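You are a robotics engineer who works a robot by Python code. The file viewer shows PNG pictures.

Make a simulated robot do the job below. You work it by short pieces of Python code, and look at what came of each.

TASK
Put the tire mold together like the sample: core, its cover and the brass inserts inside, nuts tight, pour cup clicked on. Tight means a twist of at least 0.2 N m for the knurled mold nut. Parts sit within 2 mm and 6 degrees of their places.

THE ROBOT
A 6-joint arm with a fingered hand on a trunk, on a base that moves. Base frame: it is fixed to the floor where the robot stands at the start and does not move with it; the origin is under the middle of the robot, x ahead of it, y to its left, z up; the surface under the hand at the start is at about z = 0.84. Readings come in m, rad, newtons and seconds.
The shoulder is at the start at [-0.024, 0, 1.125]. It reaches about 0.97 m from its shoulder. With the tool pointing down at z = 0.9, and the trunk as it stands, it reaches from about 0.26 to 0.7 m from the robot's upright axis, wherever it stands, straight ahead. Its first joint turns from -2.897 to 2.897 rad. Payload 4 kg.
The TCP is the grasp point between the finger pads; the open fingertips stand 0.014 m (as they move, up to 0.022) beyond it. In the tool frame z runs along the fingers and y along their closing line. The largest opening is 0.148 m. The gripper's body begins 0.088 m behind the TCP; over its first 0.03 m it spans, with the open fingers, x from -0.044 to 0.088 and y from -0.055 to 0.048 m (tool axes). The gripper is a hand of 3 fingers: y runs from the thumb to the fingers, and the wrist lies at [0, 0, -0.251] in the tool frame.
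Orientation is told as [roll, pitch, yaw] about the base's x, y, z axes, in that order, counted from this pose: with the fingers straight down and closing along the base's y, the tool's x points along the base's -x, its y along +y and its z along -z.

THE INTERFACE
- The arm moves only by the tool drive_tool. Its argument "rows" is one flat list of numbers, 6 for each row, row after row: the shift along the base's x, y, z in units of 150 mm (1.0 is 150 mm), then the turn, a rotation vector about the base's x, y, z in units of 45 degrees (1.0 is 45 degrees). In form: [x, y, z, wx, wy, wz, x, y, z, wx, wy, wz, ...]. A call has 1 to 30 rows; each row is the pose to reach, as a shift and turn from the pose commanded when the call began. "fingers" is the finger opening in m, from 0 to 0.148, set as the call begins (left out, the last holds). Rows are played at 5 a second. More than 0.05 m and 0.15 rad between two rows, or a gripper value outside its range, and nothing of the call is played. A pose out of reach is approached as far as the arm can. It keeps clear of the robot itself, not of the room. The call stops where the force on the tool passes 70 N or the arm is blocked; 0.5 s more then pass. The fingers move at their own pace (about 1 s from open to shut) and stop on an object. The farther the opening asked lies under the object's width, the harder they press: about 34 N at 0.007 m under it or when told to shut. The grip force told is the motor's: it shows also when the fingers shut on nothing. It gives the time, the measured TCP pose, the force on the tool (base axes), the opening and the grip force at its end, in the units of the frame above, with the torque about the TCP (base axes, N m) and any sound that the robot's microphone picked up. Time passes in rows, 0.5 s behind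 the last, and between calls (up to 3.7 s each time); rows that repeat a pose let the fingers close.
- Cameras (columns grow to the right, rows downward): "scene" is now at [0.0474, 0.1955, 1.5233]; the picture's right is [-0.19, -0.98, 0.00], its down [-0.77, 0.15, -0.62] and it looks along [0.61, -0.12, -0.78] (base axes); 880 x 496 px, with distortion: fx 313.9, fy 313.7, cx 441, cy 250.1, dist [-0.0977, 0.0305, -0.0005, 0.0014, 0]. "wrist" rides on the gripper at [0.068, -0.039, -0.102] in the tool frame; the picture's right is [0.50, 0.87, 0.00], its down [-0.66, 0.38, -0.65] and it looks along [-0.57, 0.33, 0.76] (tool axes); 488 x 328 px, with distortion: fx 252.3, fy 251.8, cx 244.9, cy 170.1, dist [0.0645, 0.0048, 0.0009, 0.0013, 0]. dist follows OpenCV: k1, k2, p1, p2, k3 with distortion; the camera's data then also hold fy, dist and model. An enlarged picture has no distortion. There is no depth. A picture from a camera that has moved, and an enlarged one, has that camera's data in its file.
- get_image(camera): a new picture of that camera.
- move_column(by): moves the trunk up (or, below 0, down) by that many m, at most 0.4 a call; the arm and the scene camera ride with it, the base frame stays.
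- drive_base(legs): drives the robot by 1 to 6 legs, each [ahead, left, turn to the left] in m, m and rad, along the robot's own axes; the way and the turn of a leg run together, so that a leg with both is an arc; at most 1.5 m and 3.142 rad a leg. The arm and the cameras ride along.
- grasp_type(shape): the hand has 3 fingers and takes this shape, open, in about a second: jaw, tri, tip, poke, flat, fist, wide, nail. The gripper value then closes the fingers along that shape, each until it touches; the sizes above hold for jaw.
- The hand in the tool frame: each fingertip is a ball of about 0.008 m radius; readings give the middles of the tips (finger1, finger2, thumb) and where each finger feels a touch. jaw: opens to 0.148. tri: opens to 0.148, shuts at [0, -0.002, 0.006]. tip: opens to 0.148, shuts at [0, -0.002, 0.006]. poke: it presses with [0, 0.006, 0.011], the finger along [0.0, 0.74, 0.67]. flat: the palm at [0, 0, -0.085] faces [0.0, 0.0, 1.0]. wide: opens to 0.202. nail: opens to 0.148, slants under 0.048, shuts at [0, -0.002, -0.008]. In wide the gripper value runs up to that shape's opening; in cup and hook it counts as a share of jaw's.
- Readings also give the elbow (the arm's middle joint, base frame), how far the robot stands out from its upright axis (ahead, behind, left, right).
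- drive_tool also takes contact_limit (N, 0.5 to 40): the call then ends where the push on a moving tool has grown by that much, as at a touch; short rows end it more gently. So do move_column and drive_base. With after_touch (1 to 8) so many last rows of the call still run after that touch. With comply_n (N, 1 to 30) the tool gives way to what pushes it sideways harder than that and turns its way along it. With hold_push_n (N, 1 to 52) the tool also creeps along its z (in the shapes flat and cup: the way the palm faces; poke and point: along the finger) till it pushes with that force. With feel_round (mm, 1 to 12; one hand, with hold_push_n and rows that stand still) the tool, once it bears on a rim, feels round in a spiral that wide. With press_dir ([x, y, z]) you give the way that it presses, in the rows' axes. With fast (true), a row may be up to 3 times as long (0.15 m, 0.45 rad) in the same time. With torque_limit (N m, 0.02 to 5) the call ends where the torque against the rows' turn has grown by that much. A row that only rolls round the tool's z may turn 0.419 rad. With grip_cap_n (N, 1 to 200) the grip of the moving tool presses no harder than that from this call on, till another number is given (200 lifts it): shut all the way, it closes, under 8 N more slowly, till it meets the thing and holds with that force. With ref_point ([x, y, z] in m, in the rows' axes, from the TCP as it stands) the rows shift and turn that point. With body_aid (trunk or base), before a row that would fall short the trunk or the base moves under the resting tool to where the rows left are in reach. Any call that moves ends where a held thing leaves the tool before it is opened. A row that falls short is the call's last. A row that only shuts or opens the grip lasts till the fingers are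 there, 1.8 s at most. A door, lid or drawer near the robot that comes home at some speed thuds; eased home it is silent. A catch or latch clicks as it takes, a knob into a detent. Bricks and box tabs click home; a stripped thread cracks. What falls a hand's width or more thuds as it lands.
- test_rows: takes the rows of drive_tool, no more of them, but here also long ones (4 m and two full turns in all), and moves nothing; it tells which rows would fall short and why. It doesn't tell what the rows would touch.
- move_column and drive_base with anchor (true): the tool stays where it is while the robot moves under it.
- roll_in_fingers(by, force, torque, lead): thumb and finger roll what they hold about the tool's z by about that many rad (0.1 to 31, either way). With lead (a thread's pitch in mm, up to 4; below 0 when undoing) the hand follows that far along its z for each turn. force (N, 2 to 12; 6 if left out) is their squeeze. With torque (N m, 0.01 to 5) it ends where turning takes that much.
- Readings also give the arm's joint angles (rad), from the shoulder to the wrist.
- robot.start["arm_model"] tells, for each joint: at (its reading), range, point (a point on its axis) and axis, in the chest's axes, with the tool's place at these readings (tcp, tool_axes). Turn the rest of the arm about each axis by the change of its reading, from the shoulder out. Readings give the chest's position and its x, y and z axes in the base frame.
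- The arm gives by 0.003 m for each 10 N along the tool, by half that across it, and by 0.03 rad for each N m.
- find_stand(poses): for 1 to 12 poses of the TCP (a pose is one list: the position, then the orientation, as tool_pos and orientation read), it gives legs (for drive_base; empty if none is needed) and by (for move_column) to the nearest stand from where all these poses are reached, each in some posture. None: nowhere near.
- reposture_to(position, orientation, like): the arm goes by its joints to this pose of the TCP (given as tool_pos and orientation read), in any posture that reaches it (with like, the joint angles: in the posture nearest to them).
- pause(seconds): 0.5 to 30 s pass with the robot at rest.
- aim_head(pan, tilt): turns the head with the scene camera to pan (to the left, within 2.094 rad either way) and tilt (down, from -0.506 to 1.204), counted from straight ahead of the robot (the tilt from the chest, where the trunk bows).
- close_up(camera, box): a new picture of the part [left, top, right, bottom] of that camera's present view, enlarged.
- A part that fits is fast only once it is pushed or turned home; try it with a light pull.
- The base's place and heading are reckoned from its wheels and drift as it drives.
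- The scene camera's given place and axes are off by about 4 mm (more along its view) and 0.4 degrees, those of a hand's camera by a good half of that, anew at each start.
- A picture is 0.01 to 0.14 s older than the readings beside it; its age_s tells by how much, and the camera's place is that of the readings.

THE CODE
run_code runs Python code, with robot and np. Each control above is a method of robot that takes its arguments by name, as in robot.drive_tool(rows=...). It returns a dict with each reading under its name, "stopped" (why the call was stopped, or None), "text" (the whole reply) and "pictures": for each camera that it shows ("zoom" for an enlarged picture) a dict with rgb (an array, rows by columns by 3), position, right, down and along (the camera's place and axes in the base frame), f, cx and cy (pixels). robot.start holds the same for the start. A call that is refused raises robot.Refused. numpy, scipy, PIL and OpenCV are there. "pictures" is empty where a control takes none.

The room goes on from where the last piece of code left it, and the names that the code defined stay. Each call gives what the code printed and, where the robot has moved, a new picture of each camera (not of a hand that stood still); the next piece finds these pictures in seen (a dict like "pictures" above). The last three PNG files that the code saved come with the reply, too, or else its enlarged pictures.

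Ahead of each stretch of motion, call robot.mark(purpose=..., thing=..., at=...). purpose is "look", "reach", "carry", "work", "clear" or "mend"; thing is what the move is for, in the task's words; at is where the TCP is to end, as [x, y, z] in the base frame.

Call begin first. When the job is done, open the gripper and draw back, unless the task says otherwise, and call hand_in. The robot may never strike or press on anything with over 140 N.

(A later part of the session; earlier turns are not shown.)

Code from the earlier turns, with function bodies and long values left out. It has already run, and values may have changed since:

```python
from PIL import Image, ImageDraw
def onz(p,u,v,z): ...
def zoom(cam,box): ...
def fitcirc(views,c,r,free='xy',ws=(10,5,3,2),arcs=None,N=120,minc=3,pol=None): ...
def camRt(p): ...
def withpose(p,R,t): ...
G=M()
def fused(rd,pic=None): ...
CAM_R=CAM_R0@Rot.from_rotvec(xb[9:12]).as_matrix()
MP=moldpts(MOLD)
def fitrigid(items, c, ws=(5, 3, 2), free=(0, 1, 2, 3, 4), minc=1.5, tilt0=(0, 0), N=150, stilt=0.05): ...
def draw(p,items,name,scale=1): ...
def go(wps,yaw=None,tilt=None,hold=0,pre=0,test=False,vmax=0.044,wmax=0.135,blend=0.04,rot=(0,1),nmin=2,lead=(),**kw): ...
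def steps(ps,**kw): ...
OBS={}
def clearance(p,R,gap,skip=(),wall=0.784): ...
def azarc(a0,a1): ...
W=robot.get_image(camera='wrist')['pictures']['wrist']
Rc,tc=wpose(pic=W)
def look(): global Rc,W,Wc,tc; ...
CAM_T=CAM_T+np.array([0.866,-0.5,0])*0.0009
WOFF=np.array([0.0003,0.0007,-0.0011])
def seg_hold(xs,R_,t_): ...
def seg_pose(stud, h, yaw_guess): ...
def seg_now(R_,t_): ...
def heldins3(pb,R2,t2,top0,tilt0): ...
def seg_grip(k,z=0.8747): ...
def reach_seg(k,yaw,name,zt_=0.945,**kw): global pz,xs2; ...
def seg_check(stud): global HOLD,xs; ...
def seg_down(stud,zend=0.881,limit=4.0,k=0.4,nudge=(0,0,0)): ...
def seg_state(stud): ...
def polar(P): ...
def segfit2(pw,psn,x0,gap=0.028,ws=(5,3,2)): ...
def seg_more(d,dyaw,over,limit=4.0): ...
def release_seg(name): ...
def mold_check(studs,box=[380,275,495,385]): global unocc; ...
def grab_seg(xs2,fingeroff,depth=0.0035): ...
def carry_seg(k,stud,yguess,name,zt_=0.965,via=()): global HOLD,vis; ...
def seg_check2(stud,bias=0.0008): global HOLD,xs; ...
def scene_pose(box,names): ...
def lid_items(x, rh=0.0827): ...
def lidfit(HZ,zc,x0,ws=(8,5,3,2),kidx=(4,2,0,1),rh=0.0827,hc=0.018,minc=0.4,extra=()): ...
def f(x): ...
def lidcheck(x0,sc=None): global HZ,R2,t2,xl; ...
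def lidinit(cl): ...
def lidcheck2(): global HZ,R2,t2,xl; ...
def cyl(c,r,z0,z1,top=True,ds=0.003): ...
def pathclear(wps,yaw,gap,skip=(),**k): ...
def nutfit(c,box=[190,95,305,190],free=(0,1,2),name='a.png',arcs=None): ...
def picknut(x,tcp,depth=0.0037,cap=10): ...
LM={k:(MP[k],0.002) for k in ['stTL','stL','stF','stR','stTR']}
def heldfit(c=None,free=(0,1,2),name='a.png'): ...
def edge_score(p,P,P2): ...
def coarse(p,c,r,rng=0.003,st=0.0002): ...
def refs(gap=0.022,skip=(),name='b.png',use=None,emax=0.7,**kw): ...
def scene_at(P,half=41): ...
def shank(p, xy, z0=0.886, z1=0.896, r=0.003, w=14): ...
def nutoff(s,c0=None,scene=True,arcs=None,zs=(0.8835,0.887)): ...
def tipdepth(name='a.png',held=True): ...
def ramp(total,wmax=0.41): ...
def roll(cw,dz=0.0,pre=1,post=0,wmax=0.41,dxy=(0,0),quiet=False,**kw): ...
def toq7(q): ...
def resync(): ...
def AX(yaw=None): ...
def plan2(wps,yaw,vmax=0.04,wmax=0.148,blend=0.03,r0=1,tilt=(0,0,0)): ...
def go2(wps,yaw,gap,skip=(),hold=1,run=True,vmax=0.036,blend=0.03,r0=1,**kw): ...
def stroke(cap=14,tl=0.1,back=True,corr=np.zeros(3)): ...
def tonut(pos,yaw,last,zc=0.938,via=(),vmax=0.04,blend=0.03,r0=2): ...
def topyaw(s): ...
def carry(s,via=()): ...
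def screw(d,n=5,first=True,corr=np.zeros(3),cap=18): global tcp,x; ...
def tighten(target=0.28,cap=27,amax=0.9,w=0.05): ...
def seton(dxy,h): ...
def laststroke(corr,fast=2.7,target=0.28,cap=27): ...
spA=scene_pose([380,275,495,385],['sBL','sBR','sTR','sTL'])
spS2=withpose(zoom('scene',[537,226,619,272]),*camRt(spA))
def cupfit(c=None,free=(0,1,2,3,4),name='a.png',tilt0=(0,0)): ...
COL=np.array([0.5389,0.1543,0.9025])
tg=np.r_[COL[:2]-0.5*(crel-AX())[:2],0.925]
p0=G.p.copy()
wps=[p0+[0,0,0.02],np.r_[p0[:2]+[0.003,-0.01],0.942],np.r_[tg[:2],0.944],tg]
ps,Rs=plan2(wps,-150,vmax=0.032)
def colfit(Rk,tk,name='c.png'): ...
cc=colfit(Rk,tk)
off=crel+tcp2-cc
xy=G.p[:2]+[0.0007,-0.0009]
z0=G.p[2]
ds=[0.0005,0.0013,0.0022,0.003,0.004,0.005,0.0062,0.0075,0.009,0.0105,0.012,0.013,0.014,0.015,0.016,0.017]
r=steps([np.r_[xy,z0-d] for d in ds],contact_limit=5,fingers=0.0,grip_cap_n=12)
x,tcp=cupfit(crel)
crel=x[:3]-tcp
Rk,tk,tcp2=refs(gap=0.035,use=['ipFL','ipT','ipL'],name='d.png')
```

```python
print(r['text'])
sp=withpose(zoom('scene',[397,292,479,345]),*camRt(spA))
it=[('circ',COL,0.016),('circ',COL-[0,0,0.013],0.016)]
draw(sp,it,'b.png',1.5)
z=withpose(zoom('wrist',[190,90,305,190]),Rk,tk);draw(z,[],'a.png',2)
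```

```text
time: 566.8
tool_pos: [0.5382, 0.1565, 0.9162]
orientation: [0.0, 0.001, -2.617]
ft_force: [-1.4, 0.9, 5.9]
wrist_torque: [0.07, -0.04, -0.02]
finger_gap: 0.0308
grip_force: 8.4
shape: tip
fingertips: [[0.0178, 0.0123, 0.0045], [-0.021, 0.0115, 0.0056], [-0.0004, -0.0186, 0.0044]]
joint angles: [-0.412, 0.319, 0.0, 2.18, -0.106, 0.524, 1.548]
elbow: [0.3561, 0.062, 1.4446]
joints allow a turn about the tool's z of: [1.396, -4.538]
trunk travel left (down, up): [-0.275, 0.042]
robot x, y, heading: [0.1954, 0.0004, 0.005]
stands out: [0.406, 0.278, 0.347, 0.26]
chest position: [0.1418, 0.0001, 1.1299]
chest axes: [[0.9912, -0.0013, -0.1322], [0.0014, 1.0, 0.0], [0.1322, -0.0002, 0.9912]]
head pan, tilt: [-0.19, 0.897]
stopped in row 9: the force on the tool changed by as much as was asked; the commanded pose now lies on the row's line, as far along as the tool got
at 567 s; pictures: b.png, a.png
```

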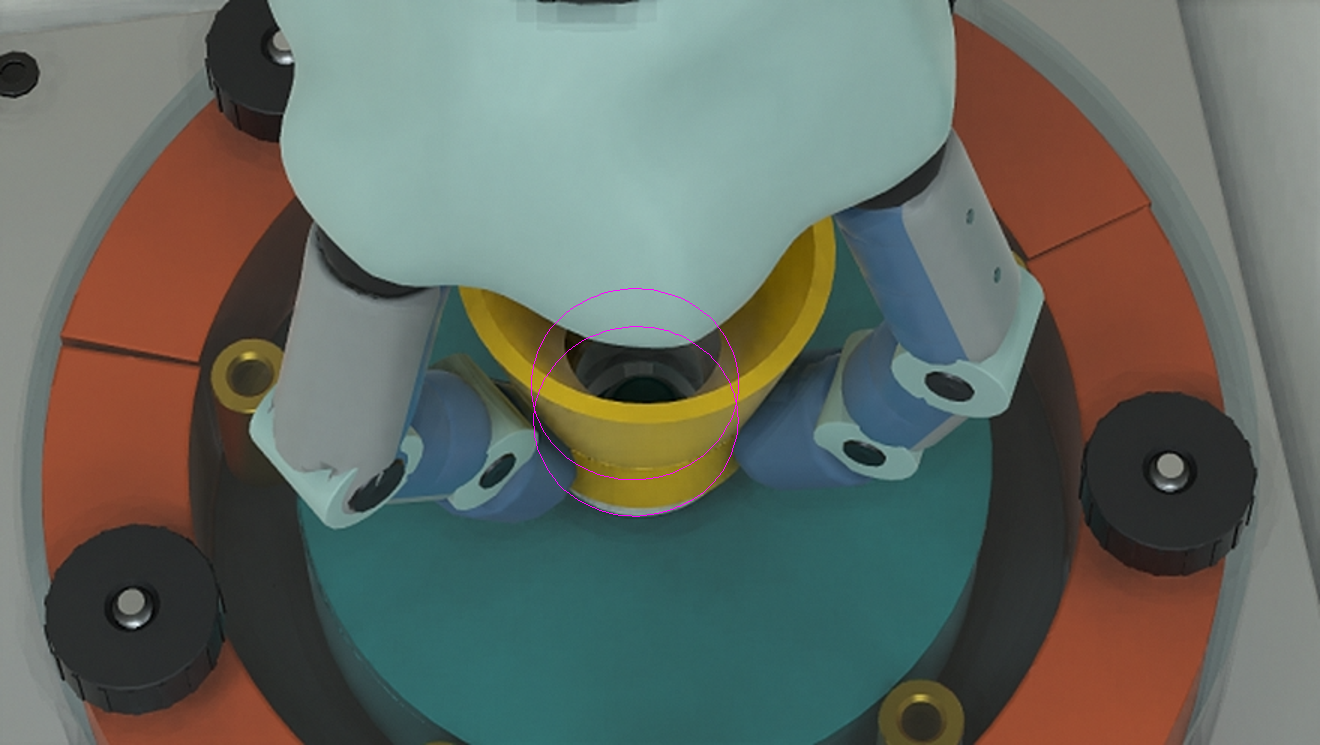

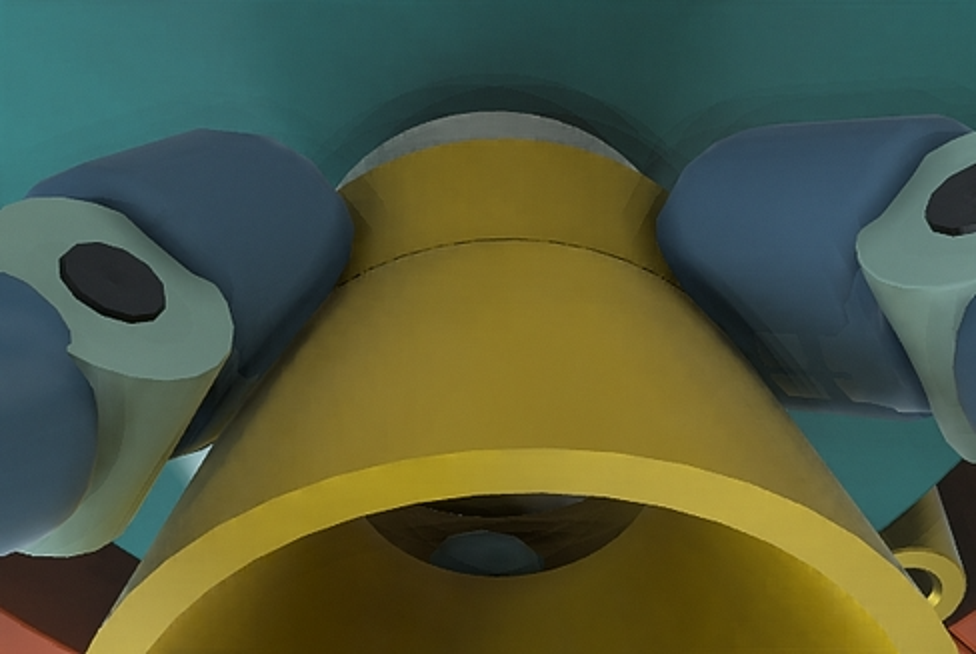

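```python
r=steps([G.p]*3,fingers=0.043);G.p[2]=fused(r)[0][2]
look();x,tcp=cupfit(crel-[0,0,0.002]);crel=x[:3]-tcp
Image.fromarray(W['rgb']).resize((976,656),Image.LANCZOS).save('b.png')
Rk,tk,tcp2=refs(gap=0.035,use=['ipFL','ipT'],name='d.png');print('by landmarks',np.round((crel+tcp2-COL)*1e3,2))
```

```text
t 569.2 pos [0.538, 0.1565, 0.9164] ori [0.0, 0.001, -2.617] F [0.0, -0.6, -0.3] T [0.0, -0.03, 0.0] gap 0.045 grip 0.1 stop None
    mean force: [-0.16, 0.19, -0.23] | fingertips: [[0.0263, 0.015, 0.0059], [-0.0262, 0.0151, 0.006], [-0.0003, -0.03, 0.006]] | touch: [-, [-0.0199, 0.0121, 0.0041], -] | joint angles: [-0.412, 0.319, 0.0, 2.18, -0.108, 0.524, 1.55] | joints allow a turn about the tool's z of: [1.396, -4.538]
    cmd [0.5388 0.1561 0.9161] -150 fused-cmd mm [-0.7  0.2  0.1]
cup bottom-tcp [  0.46   1.16 -15.96] tilt [1.02 0.06] 0.74 172
ipFL [-1.34  0.22] 0.52 75 False | ipT [-1.23  0.68] 0.32 110 True | 
pnp d [ 1.1  -0.41  0.43 -0.13 -0.24  0.11] res [0.2 0. ]
tcp by picture [539.66 156.12 915.48] by readings [538.54 156.54 915.05] cmd+W [539.11 156.77 915.12]
by landmarks [ 1.22  2.98 -2.98]
at 570 s; pictures: scene, wrist, a.png, b.png, d.png
```

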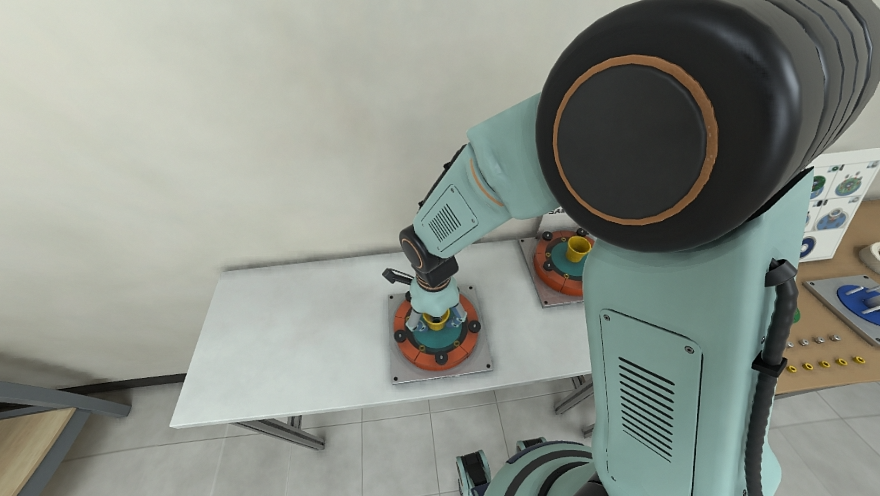

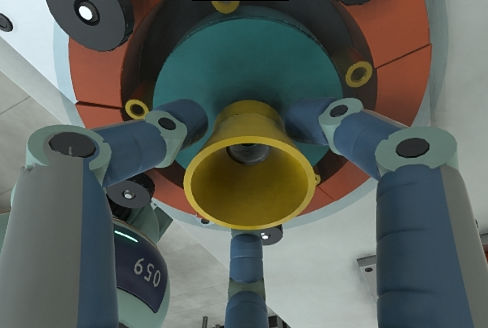

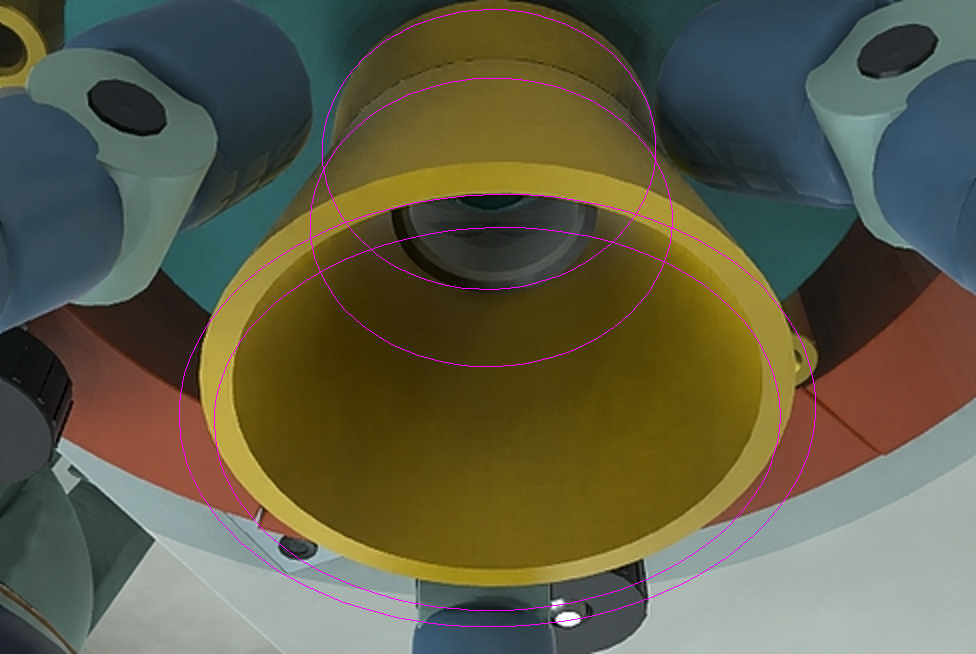

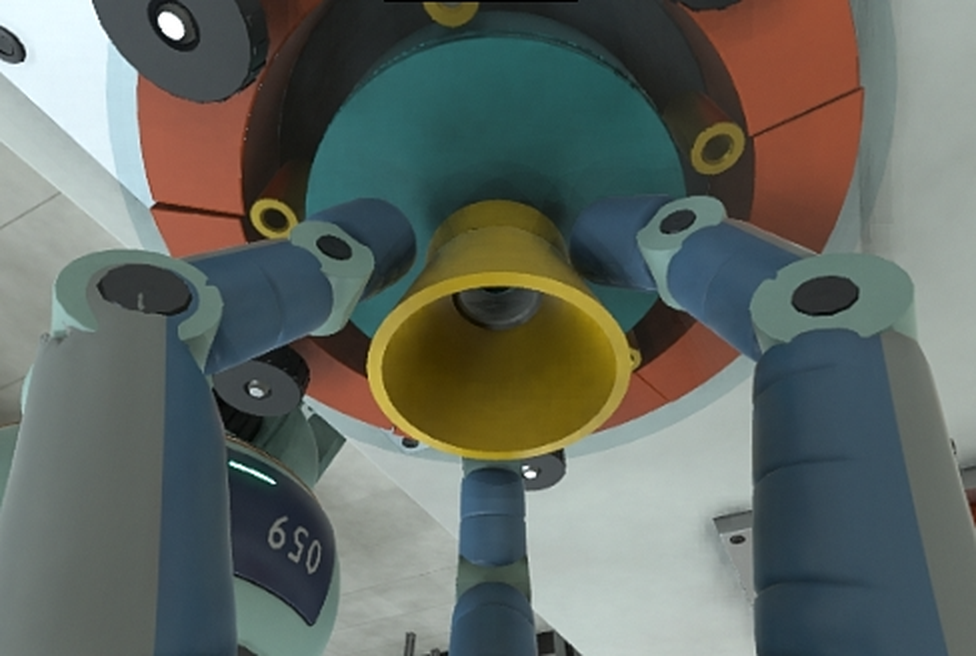

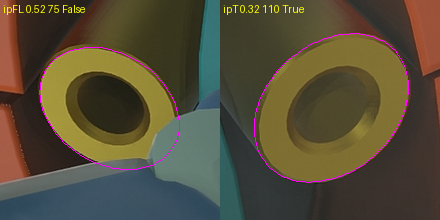

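```python
def cupfit(c=None,free=(0,1,2,3,4),name='a.png',tilt0=(0,0),box=[140,85,355,230]):
    z=withpose(zoom('wrist',box),Rc,tc);tcp=tc-Rc@CAM_R.T@CAM_T
    c=tcp+c;c=coarse(z,c+[0,0,0.045],0.0278,rng=0.004,st=0.0004)-[0,0,0.045]
    x,e,n,L=fitrigid([(z,0.045,0.0278,None),(z,0.045,0.0248,None),(z,0,0.0196,azarc(-35,35)),(z,0.0139,0.0196,azarc(-35,35))],c,ws=(6,4,3,2),free=free,minc=0.8,N=200,tilt0=tilt0,stilt=0.05)
    draw(z,L,name,2);print('cup bottom-tcp',np.round((x[:3]-tcp)*1e3,2),'tilt',np.round(np.degrees(x[3:]),2),round(e,2),n);return x,tcp
x,tcp=cupfit(np.array([-0.0005,-0.002,-0.0225]));crel=x[:3]-tcp
print('cup bottom',np.round((crel+tcp2)*1e3,2))
# sample cup from the stored scene zoom
zt=0.9038
st=[(995,600-497),(1360,561-497),(1640,833-497),(1009,907-497)]
P=np.array([onz(spS2,u-880,v,zt) for u,v in st]);P=np.array([fitcirc(spS2,p_,0.002,'xy',ws=(3,2))[0][:3] for p_ in P])
A=np.c_[2*P[:,:2],np.ones(4)];s_=np.linalg.lstsq(A,(P[:,:2]**2).sum(1),rcond=None)[0];print('sample centre',s_[:2],np.sqrt(s_[2]+s_[0]**2+s_[1]**2))
xs=fitcirc(spS2,np.r_[s_[:2],0.934],0.0278,'zr',ws=(10,5,3,2));print('sample cup top',xs)
xs2=fitcirc(spS2,np.r_[s_[:2],0.889],0.0196,'z',ws=(8,4,2),arcs=[[(80,200)]]);print('sample cup bottom',xs2)
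draw(spS2,[('circ',xs[0][:3],xs[0][3]),('circ',xs2[0][:3],0.0196)],'b.png',1.4)
```

```text
cup bottom-tcp [ -0.2   -1.01 -22.85] tilt [ 0.32 -0.25] 0.2 455
cup bottom [539.46 155.11 892.63]
sample centre [ 0.6505 -0.2226] 0.08335733184527425
sample cup top (array([ 0.6505, -0.2226,  0.9351,  0.0281]), 0.22301890759735446, 119)
sample cup bottom (array([ 0.6505, -0.2226,  0.8888,  0.0196]), 0.17782265139054315, 40)
at 570 s; pictures: a.png, b.png
```

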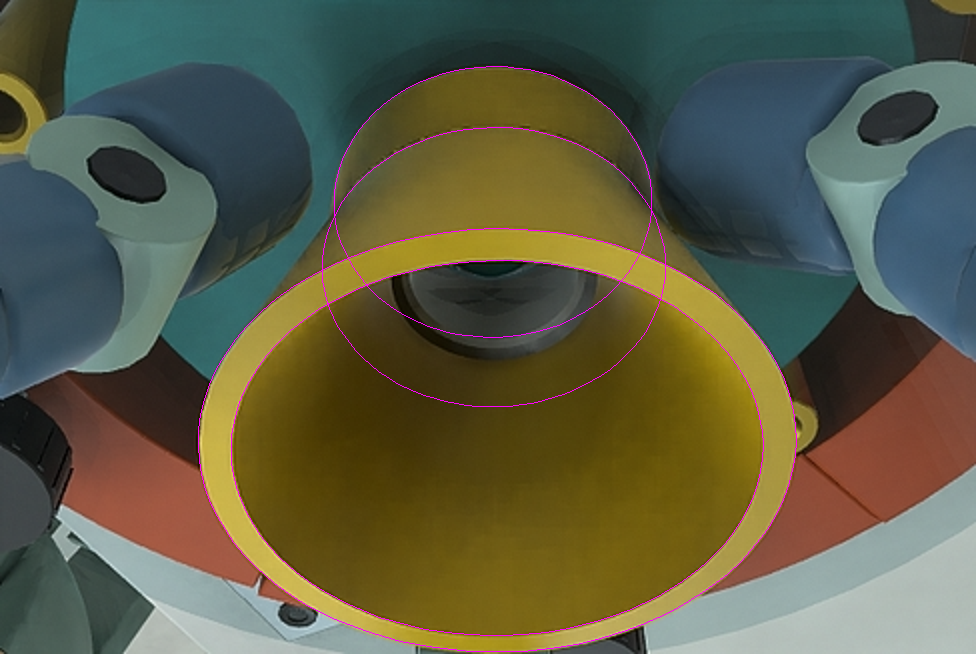

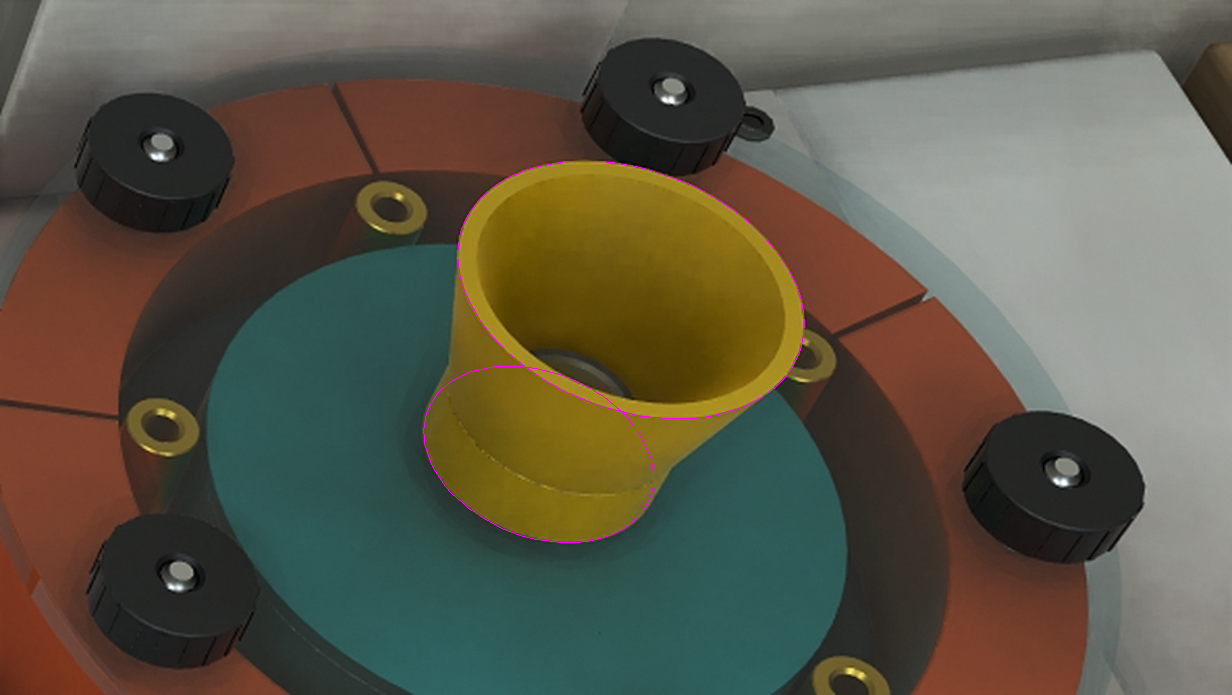

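```python
robot.mark(purpose='work',thing='pour cup',at=[0.5392,0.1552,0.920])
r=go([G.p+[0.0006,-0.001,0.0075]],nmin=3,fingers=0.049)
r=steps([G.p]*2,fingers=0.0,grip_cap_n=22)
z0=G.p[2];xy=G.p[:2].copy()
r=steps([np.r_[xy,z0-0.001*i] for i in range(1,14)],contact_limit=24);print(r['text'].split('\n')[-2:]);print('sank',(z0-fused(r)[0][2])*1e3)
look();x,tcp=cupfit(np.array([-0.0008,0,-0.029]));crel=x[:3]-tcp
Rk,tk,tcp2=refs(gap=0.035,use=['ipFL','ipT'],name='d.png');print('cup bottom',np.round((crel+tcp2)*1e3,2))
```

```text
t 570.6 pos [0.5386, 0.1547, 0.9228] ori [0.0, 0.001, -2.617] F [0.5, -0.4, 0.0] T [0.01, 0.03, 0.03] gap 0.0507 grip 0.0 stop None
    fingertips: [[0.0282, 0.0159, 0.0061], [-0.0281, 0.0168, 0.0061], [-0.0003, -0.0327, 0.0057]] | joint angles: [-0.41, 0.305, 0.0, 2.175, -0.103, 0.543, 1.543] | joints allow a turn about the tool's z of: [1.396, -4.538]
    cmd [0.5394 0.1551 0.9237] -150 n 3 fused-cmd mm [-0.5  0.  -1. ]
t 571.8 pos [0.5383, 0.1544, 0.9227] ori [0.0, -0.001, -2.617] F [-0.2, -1.0, -0.6] T [-0.01, -0.05, 0.0] gap 0.0419 grip 21.5 stop None
    mean force: [-0.09, -0.49, -0.15] | fingertips: [[0.0229, 0.0131, 0.0048], [-0.0242, 0.0141, 0.005], [0.0, -0.0269, 0.0051]] | touch: [[0.0193, 0.0111, 0.0035], [-0.0202, 0.012, 0.0039], [0.0003, -0.0225, 0.0044]] | joint angles: [-0.41, 0.305, 0.0, 2.175, -0.105, 0.543, 1.543] | joints allow a turn about the tool's z of: [1.396, -4.538]
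    cmd [0.5394 0.1551 0.9237] -150 fused-cmd mm [-0.6 -0.2 -1.1]
t 574.6 pos [0.5389, 0.1532, 0.918] ori [0.001, 0.004, -2.62] F [-1.7, -2.4, 21.4] T [0.04, 0.05, 0.03] gap 0.0426 grip 21.7 stop None
    fingertips: [[0.023, 0.0131, 0.0035], [-0.0242, 0.0148, 0.0037], [-0.0003, -0.0255, 0.0052]] | touch: [[0.0194, 0.0108, 0.0028], [-0.0199, 0.012, 0.0033], [-0.0002, -0.0212, 0.0026]] | joint angles: [-0.408, 0.316, 0.0, 2.178, -0.103, 0.525, 1.541] | joints allow a turn about the tool's z of: [1.396, -4.538] | heard: snap
    cmd [0.5394 0.1551 0.9107] -150 fused-cmd mm [-0.7 -1.3  7.3]
['head pan, tilt: [-0.19, 0.897]', 'heard: snap']
sank 5.68137227757004
cup bottom-tcp [ -2.76  -7.5  -31.21] tilt [-3.01  0.69] 0.56 324
ipFL [-1.14 -0.57] 0.18 96 True | ipT [-1.46 -0.44] 0.28 110 True | 
pnp d [ 1.34  0.63  0.38  0.09 -0.28  0.07] res [-0.1 -0.   0.2 -0. ]
tcp by picture [540.28 154.85 917.1 ] by readings [538.91 154.21 916.74] cmd+W [539.71 155.77 909.62]
cup bottom [537.52 147.34 885.9 ]
at 575 s; pictures: scene, wrist, a.png, d.png
```

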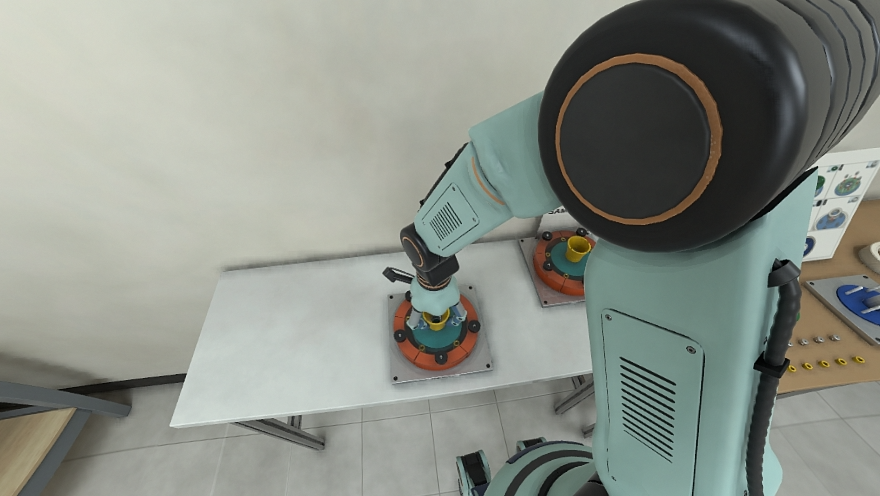

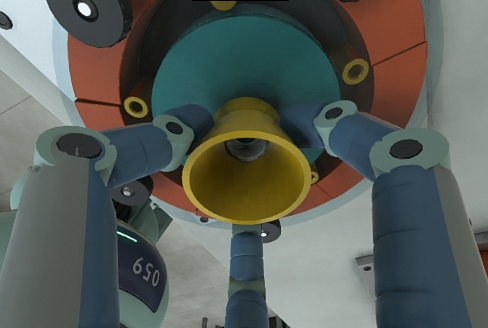

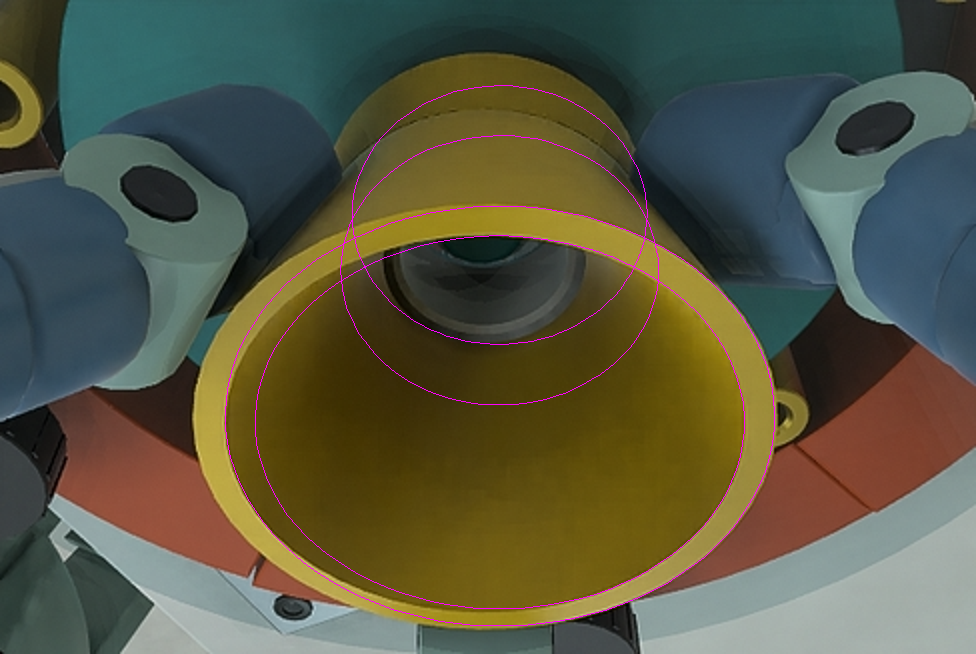

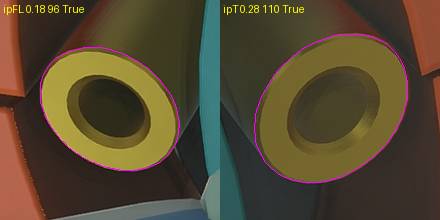

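```python
xy=G.p[:2].copy()
r=steps([np.r_[xy,z_] for z_ in(0.9135,0.9165,0.9185)])
r=steps([np.r_[xy,G.p[2]+0.0006*i] for i in range(1,7)],contact_limit=3.5)
look();x,tcp=cupfit(np.array([-0.0012,0.0,-0.029]));crel=x[:3]-tcp
Rk,tk,tcp2=refs(gap=0.035,use=['ipFL','ipT'],name='d.png');print('cup bottom',np.round((crel+tcp2)*1e3,2))
```

```text
t 575.5 pos [0.5389, 0.1558, 0.9189] ori [-0.002, -0.002, -2.62] F [-0.2, -3.3, 6.0] T [0.0, 0.05, -0.01] gap 0.0427 grip 21.8 stop None
    fingertips: [[0.0233, 0.0129, 0.0051], [-0.0244, 0.0148, 0.0052], [-0.0003, -0.0255, 0.0052]] | touch: [[0.0186, 0.0111, 0.0044], [-0.0203, 0.0118, 0.0043], [-0.0001, -0.0228, 0.0044]] | joint angles: [-0.408, 0.312, 0.0, 2.178, -0.103, 0.532, 1.541] | joints allow a turn about the tool's z of: [1.396, -4.538]
    cmd [0.5394 0.1551 0.9185] -150 fused-cmd mm [-0.4  0.5  0.3]
t 577.0 pos [0.5391, 0.1555, 0.9204] ori [0.0, -0.004, -2.62] F [-3.3, -1.7, -0.3] T [0.05, 0.03, 0.01] gap 0.0422 grip 21.7 stop None
    fingertips: [[0.0233, 0.0129, 0.0051], [-0.0244, 0.0148, 0.0052], [0.0002, -0.0274, 0.0052]] | touch: [[0.0186, 0.011, 0.0038], [-0.0199, 0.0119, 0.0035], [-0.0001, -0.0219, 0.0037]] | joint angles: [-0.408, 0.312, 0.0, 2.176, -0.101, 0.536, 1.539] | joints allow a turn about the tool's z of: [1.396, -4.538]
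    cmd [0.5394 0.1551 0.9221] -150 fused-cmd mm [-0.2  0.5 -2.4]
cup bottom-tcp [ -1.14  -0.12 -27.52] tilt [ 0.24 -0.21] 0.2 472
ipFL [-0.72  0.66] 0.31 96 True | ipT [-0.88  0.8 ] 0.3 111 True | 
pnp d [ 0.81 -0.62  0.23 -0.2  -0.29 -0.15] res [ 0.  -0.2  0.1  0.2]
tcp by picture [540.45 154.78 918.77] by readings [539.62 155.41 918.54] cmd+W [539.71 155.77 921.  ]
cup bottom [539.31 154.65 891.25]
at 577 s; pictures: scene, wrist, a.png, d.png
```

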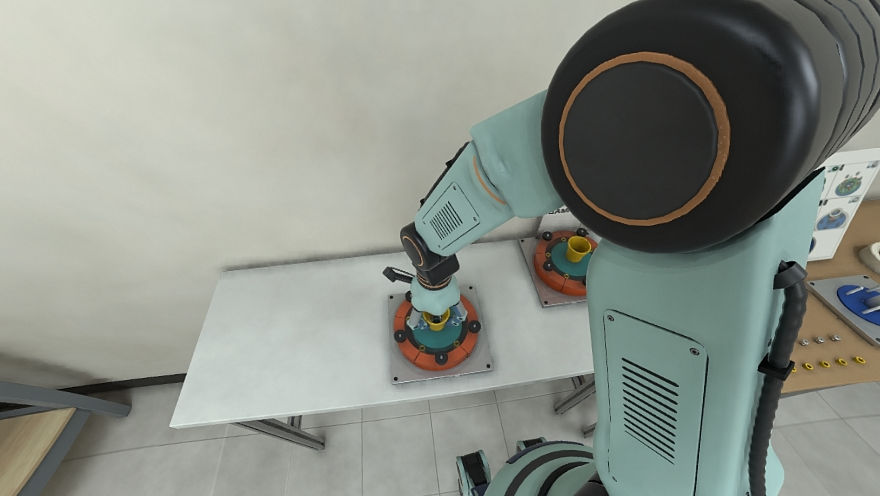

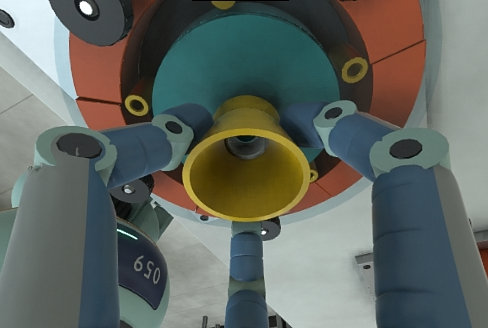

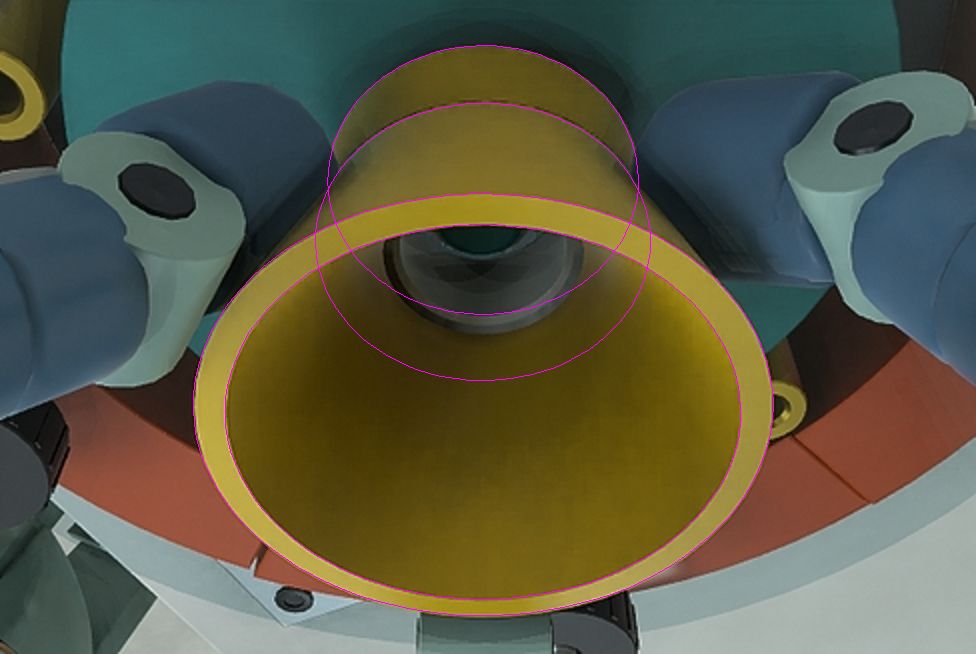

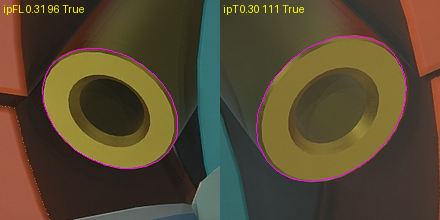

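```python
G.p[2]=fused(G.last)[0][2]
r=steps([np.r_[xy,G.p[2]+d] for d in (0.0006,0.0012,0.0017,0.0017,0.0017)])
look();x,tcp=cupfit(crel);crel=x[:3]-tcp
Rk,tk,tcp2=refs(gap=0.035,use=['ipFL','ipT'],name='d.png');print('cup bottom',np.round((crel+tcp2)*1e3,2))
```

```text
t 578.1 pos [0.5394, 0.1546, 0.924] ori [0.0, -0.002, -2.62] F [-0.6, -0.1, -0.1] T [0.01, -0.01, -0.01] gap 0.0421 grip 22.2 stop None
    mean force: [-0.43, -0.68, 0.09] | fingertips: [[0.0233, 0.0129, 0.0051], [-0.0244, 0.0148, 0.0052], [0.0002, -0.0274, 0.0052]] | touch: [[0.0192, 0.0108, 0.0043], [-0.0197, 0.0125, 0.0032], [0.0005, -0.0222, 0.0031]] | joint angles: [-0.408, 0.304, 0.0, 2.175, -0.103, 0.543, 1.541] | joints allow a turn about the tool's z of: [1.396, -4.538] | heard: pop
    cmd [0.5394 0.1551 0.9214] -150 fused-cmd mm [ 0.2 -0.1  1.8]
cup bottom-tcp [ -0.98  -0.22 -27.45] tilt [-0.11 -0.48] 0.19 474
ipFL [-0.35  0.8 ] 0.18 98 True | ipT [-1.06  1.2 ] 0.3 113 True | 
pnp d [ 0.86 -0.64  0.9  -0.27 -0.32 -0.3 ] res [-0.1 -0.3  0.3  0.3]
tcp by picture [540.77 154.84 922.43] by readings [539.9  155.49 921.52] cmd+W [539.71 155.77 920.35]
cup bottom [539.79 154.61 894.98]
at 578 s; pictures: scene, wrist, a.png, d.png
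```

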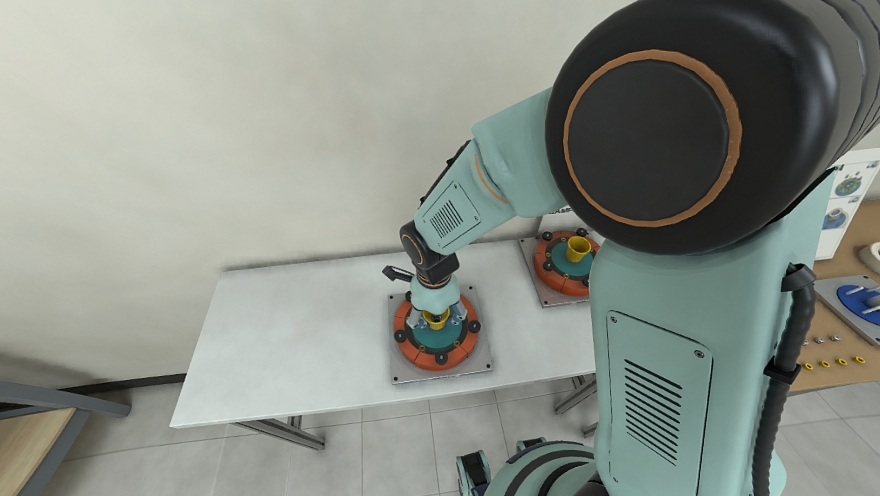

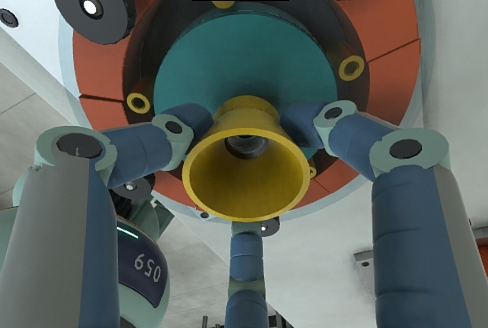

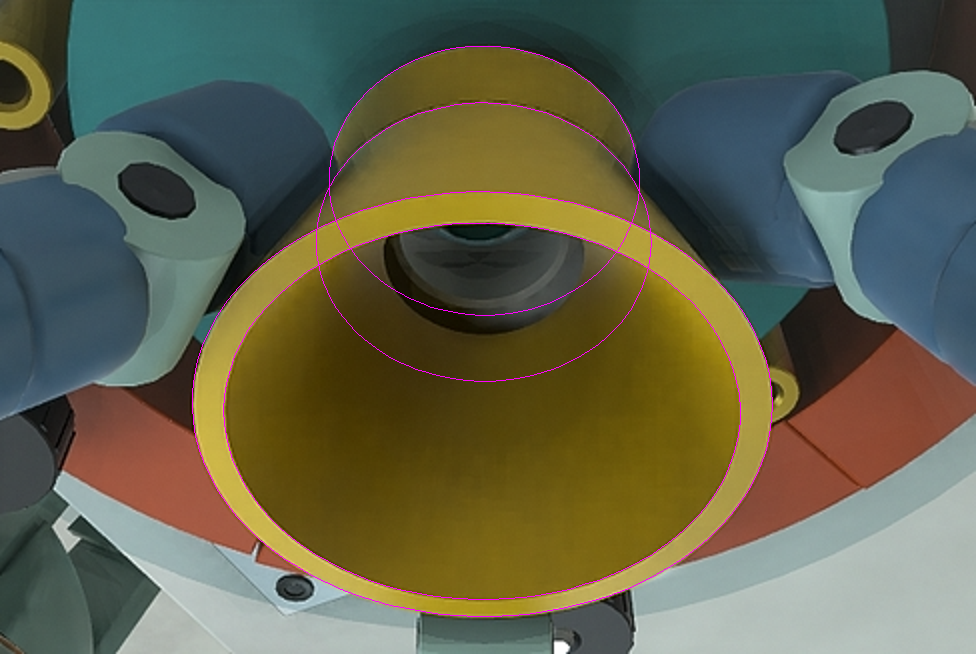

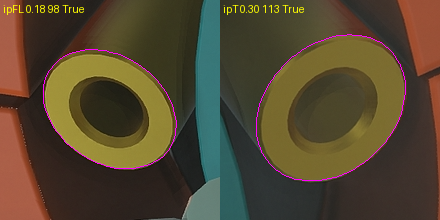

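```python
G.p[2]=0.9238
robot.mark(purpose='mend',thing='pour cup',at=[0.5392,0.1549,0.918])
xy=G.p[:2]+[-0.0002,-0.0002]
r=steps([np.r_[xy,z_] for z_ in(0.926,0.930,0.9335,0.935,0.935)])
look();x,tcp=cupfit(crel);crel=x[:3]-tcp
Rk,tk,tcp2=refs(gap=0.035,use=['ipFL','ipT','ipL'],name='d.png');print('cup bottom',np.round((crel+tcp2)*1e3,2))
cc=colfit(Rk,tk);print('off',(crel+tcp2-cc)*1e3)
```

```text
t 579.2 pos [0.5408, 0.1548, 0.9335] ori [0.0, -0.002, -2.62] F [0.1, -0.6, -0.5] T [0.01, 0.01, 0.01] gap 0.0421 grip 21.5 stop None
    fingertips: [[0.0233, 0.0129, 0.0051], [-0.0244, 0.0148, 0.0052], [0.0002, -0.0274, 0.0052]] | touch: [[0.0183, 0.0116, 0.0038], [-0.0203, 0.0118, 0.0038], [0.0002, -0.022, 0.004]] | joint angles: [-0.41, 0.281, 0.0, 2.171, -0.099, 0.572, 1.538] | joints allow a turn about the tool's z of: [1.396, -4.538]
    cmd [0.5392 0.1549 0.935 ] -150 fused-cmd mm [ 0.9  0.2 -2. ]
cup bottom-tcp [ -0.98  -0.25 -27.41] tilt [-0.12 -0.49] 0.2 471
ipFL [-0.5   0.25] 0.26 96 True | ipT [-0.55  0.36] 0.28 109 True | ipL [-0.39  0.48] 0.18 25 False | 
pnp d [ 0.51 -0.26  0.1  -0.11 -0.22 -0.21] res [-0.  -0.2  0.1  0.2]
tcp by picture [540.85 154.91 932.31] by readings [540.34 155.17 932.21] cmd+W [539.51 155.57 933.9 ]
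cup bottom [539.88 154.66 904.9 ]
collar-COL [-0.01 -0.76  0.  ] 0.09 45
off [0.9893 1.116  2.4044]
at 579 s; pictures: scene, wrist, a.png, d.png, c.png
```

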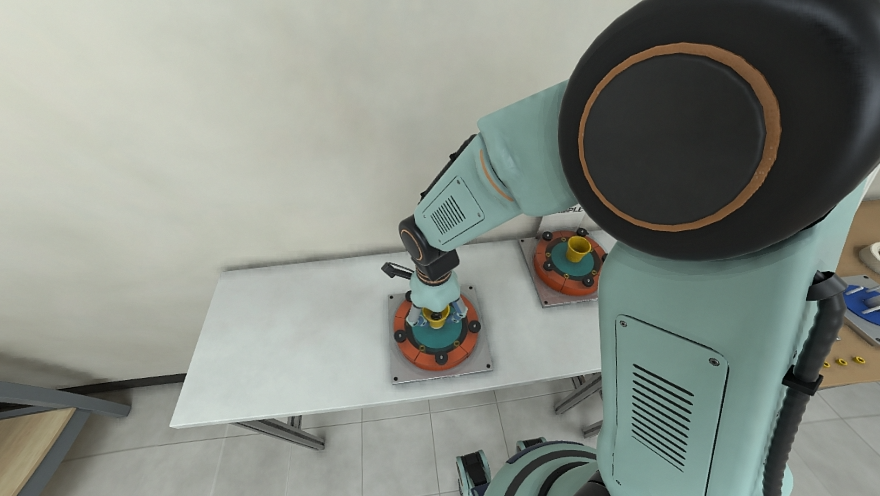

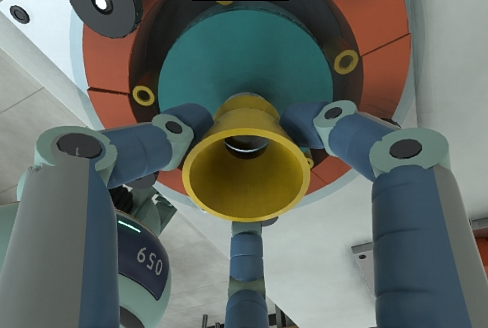

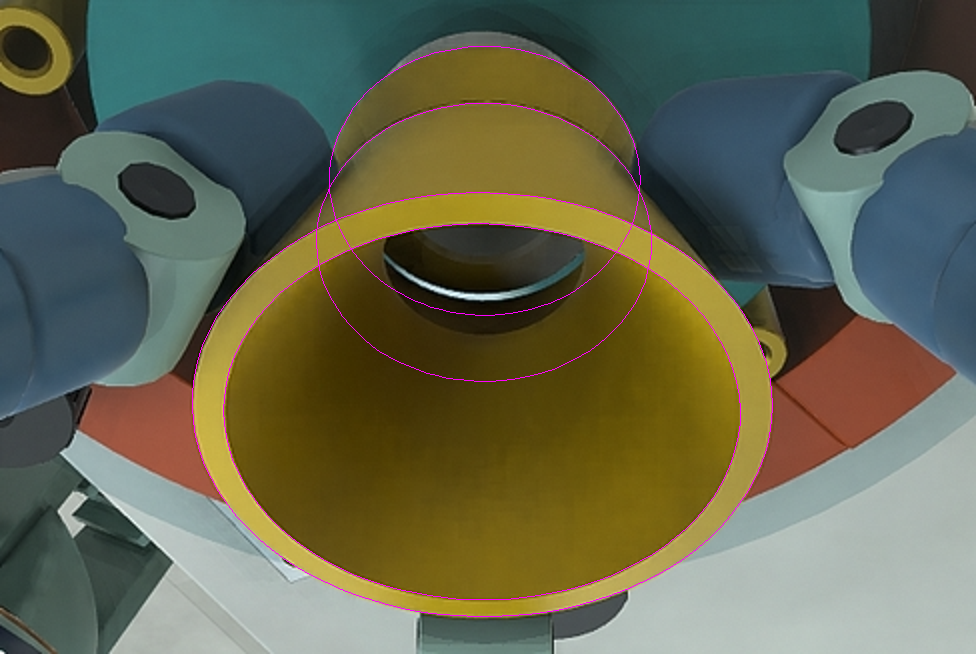

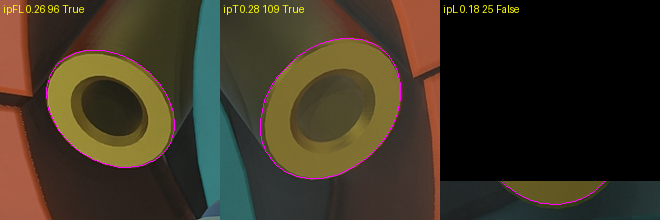

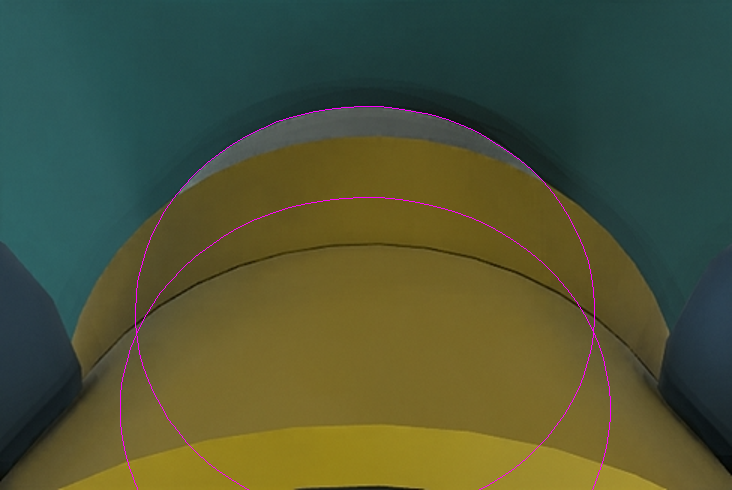

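```python
G.p[2]=0.9332
xy=G.p[:2]+[-0.0004,0.0]
r=steps([np.r_[xy,z_] for z_ in(0.9325,0.9315,0.9305,0.929,0.927,0.925,0.9235,0.9222,0.9212,0.9204,0.9196,0.9188,0.918)],contact_limit=5)
if r['stopped'] is None: G.p[2]=min(G.p[2],fused(r)[0][2])
print('z',fused(r)[0][2])
if fused(r)[0][2]<0.9235:
    z0=G.p[2]
    r=steps([np.r_[xy,z0-0.001*i] for i in range(1,10)]+[np.r_[xy,z0-0.009]]*2);print('z',fused(r)[0][2])
look();x,tcp=cupfit(crel+[0,0,0.001]);crel=x[:3]-tcp
Rk,tk,tcp2=refs(gap=0.035,use=['ipFL','ipT'],name='d.png');print('cup bottom',np.round((crel+tcp2)*1e3,2))
```

```text
t 582.3 pos [0.5384, 0.1545, 0.9194] ori [0.002, 0.0, -2.619] F [-0.2, 0.0, 0.0] T [-0.04, -0.02, 0.0] gap 0.0378 grip 15.5 stop None
    fingertips: [[0.0187, 0.0113, 0.0037], [-0.0202, 0.012, 0.004], [-0.0003, -0.0228, 0.0039]] | touch: [[0.0188, 0.0096, 0.0043], [-0.0185, 0.0114, 0.0021], [0.0001, -0.0208, 0.0044]] | joint angles: [-0.408, 0.312, 0.0, 2.18, -0.106, 0.532, 1.545] | joints allow a turn about the tool's z of: [1.396, -4.538]
    cmd [0.5388 0.1549 0.918 ] -150 fused-cmd mm [-0.3 -0.3  0.8]
z 0.9188114227411456
t 585.0 pos [0.5396, 0.1542, 0.913] ori [0.002, -0.001, -2.619] F [-0.8, 0.5, 15.7] T [-0.08, -0.01, 0.01] gap 0.0344 grip 22.2 stop None
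    mean force: [-0.6, 0.0, 12.57] | fingertips: [[0.0181, 0.0112, 0.0035], [-0.0177, 0.0112, 0.004], [0.0002, -0.0208, 0.0035]] | joint angles: [-0.408, 0.326, 0.0, 2.178, -0.11, 0.52, 1.548] | joints allow a turn about the tool's z of: [1.396, -4.538]
    cmd [0.5388 0.1549 0.909 ] -150 fused-cmd mm [ 0.5 -0.1  4.2]
z 0.9131726402084552
cup bottom-tcp [ -5.93  -1.47 -27.45] tilt [-0.35  1.96] 0.76 208
ipFL [-0.29  0.6 ] 0.15 102 True | ipT [-1.11  0.92] 0.25 109 True | 
pnp d [ 0.89 -0.38  0.92 -0.16 -0.17  0.06] res [-0.1  0.   0.2  0. ]
tcp by picture [540.34 154.58 912.71] by readings [539.43 154.98 911.79] cmd+W [539.11 155.57 907.9 ]
cup bottom [534.41 153.11 885.26]
at 585 s; pictures: scene, wrist, a.png, d.png
```

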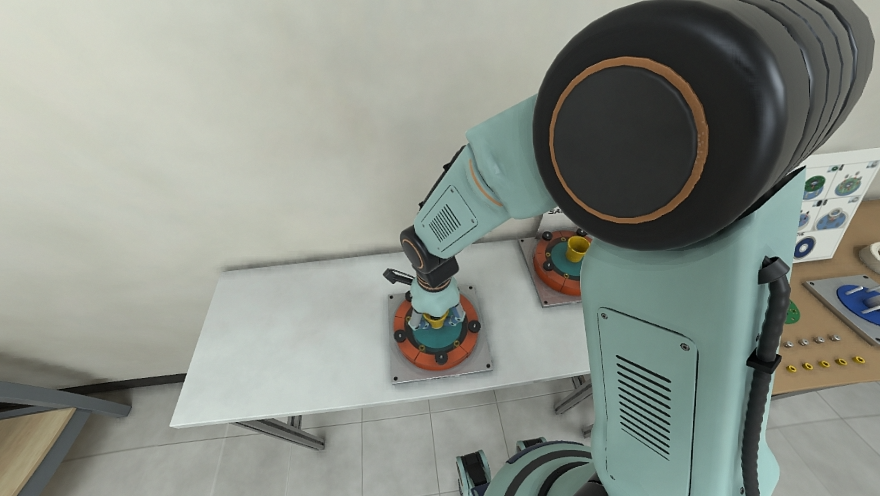

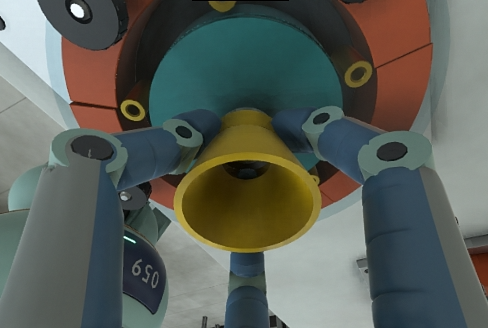

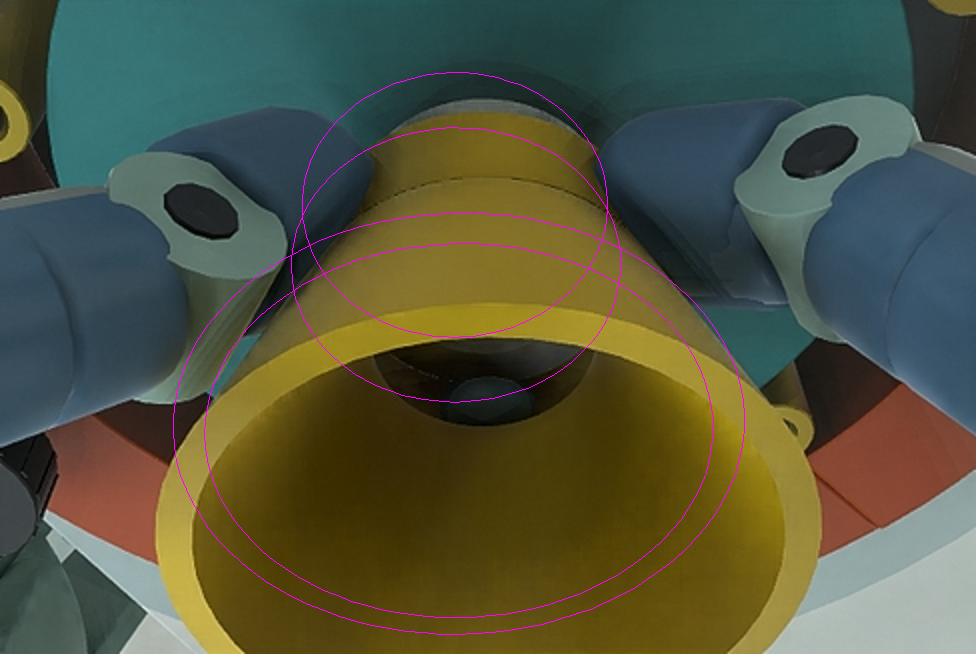

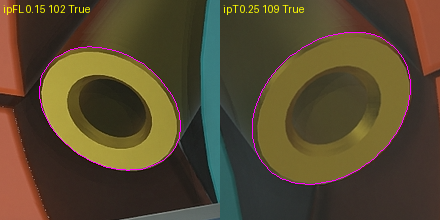

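```python
r=steps([np.r_[xy,0.9135]]*3,fingers=0.048)
look();x,tcp=cupfit(np.array([-0.001,0,-0.0205]));crel=x[:3]-tcp
Rk,tk,tcp2=refs(gap=0.035,use=['ipFL','ipT'],name='d.png');print('cup bottom',np.round((crel+tcp2)*1e3,2))
```

```text
t 585.9 pos [0.5401, 0.1537, 0.9132] ori [0.0, -0.001, -2.619] F [0.3, -0.7, 0.4] T [-0.01, 0.02, 0.0] gap 0.0481 grip 0.1 stop None
    mean force: [0.11, 0.29, 0.36] | fingertips: [[0.0285, 0.0155, 0.0062], [-0.0272, 0.0158, 0.0056], [0.0, -0.0317, 0.0055]] | joint angles: [-0.407, 0.325, 0.0, 2.18, -0.106, 0.52, 1.545] | joints allow a turn about the tool's z of: [1.396, -4.538]
    cmd [0.5388 0.1549 0.9135] -150 fused-cmd mm [ 0.6 -0.5 -0.4]
cup bottom-tcp [ -1.16   0.94 -20.49] tilt [ 0.39 -0.25] 0.22 431
ipFL [-1.29  0.94] 0.59 69 False | ipT [-1.4   1.34] 0.31 108 True | 
pnp d [ 1.21 -0.9   0.71 -0.26 -0.27  0.1 ] res [0.2 0.1]
tcp by picture [540.75 153.98 913.16] by readings [539.51 154.91 912.45] cmd+W [539.11 155.57 912.4 ]
cup bottom [539.59 154.92 892.67]
at 586 s; pictures: scene, wrist, a.png, d.png
```

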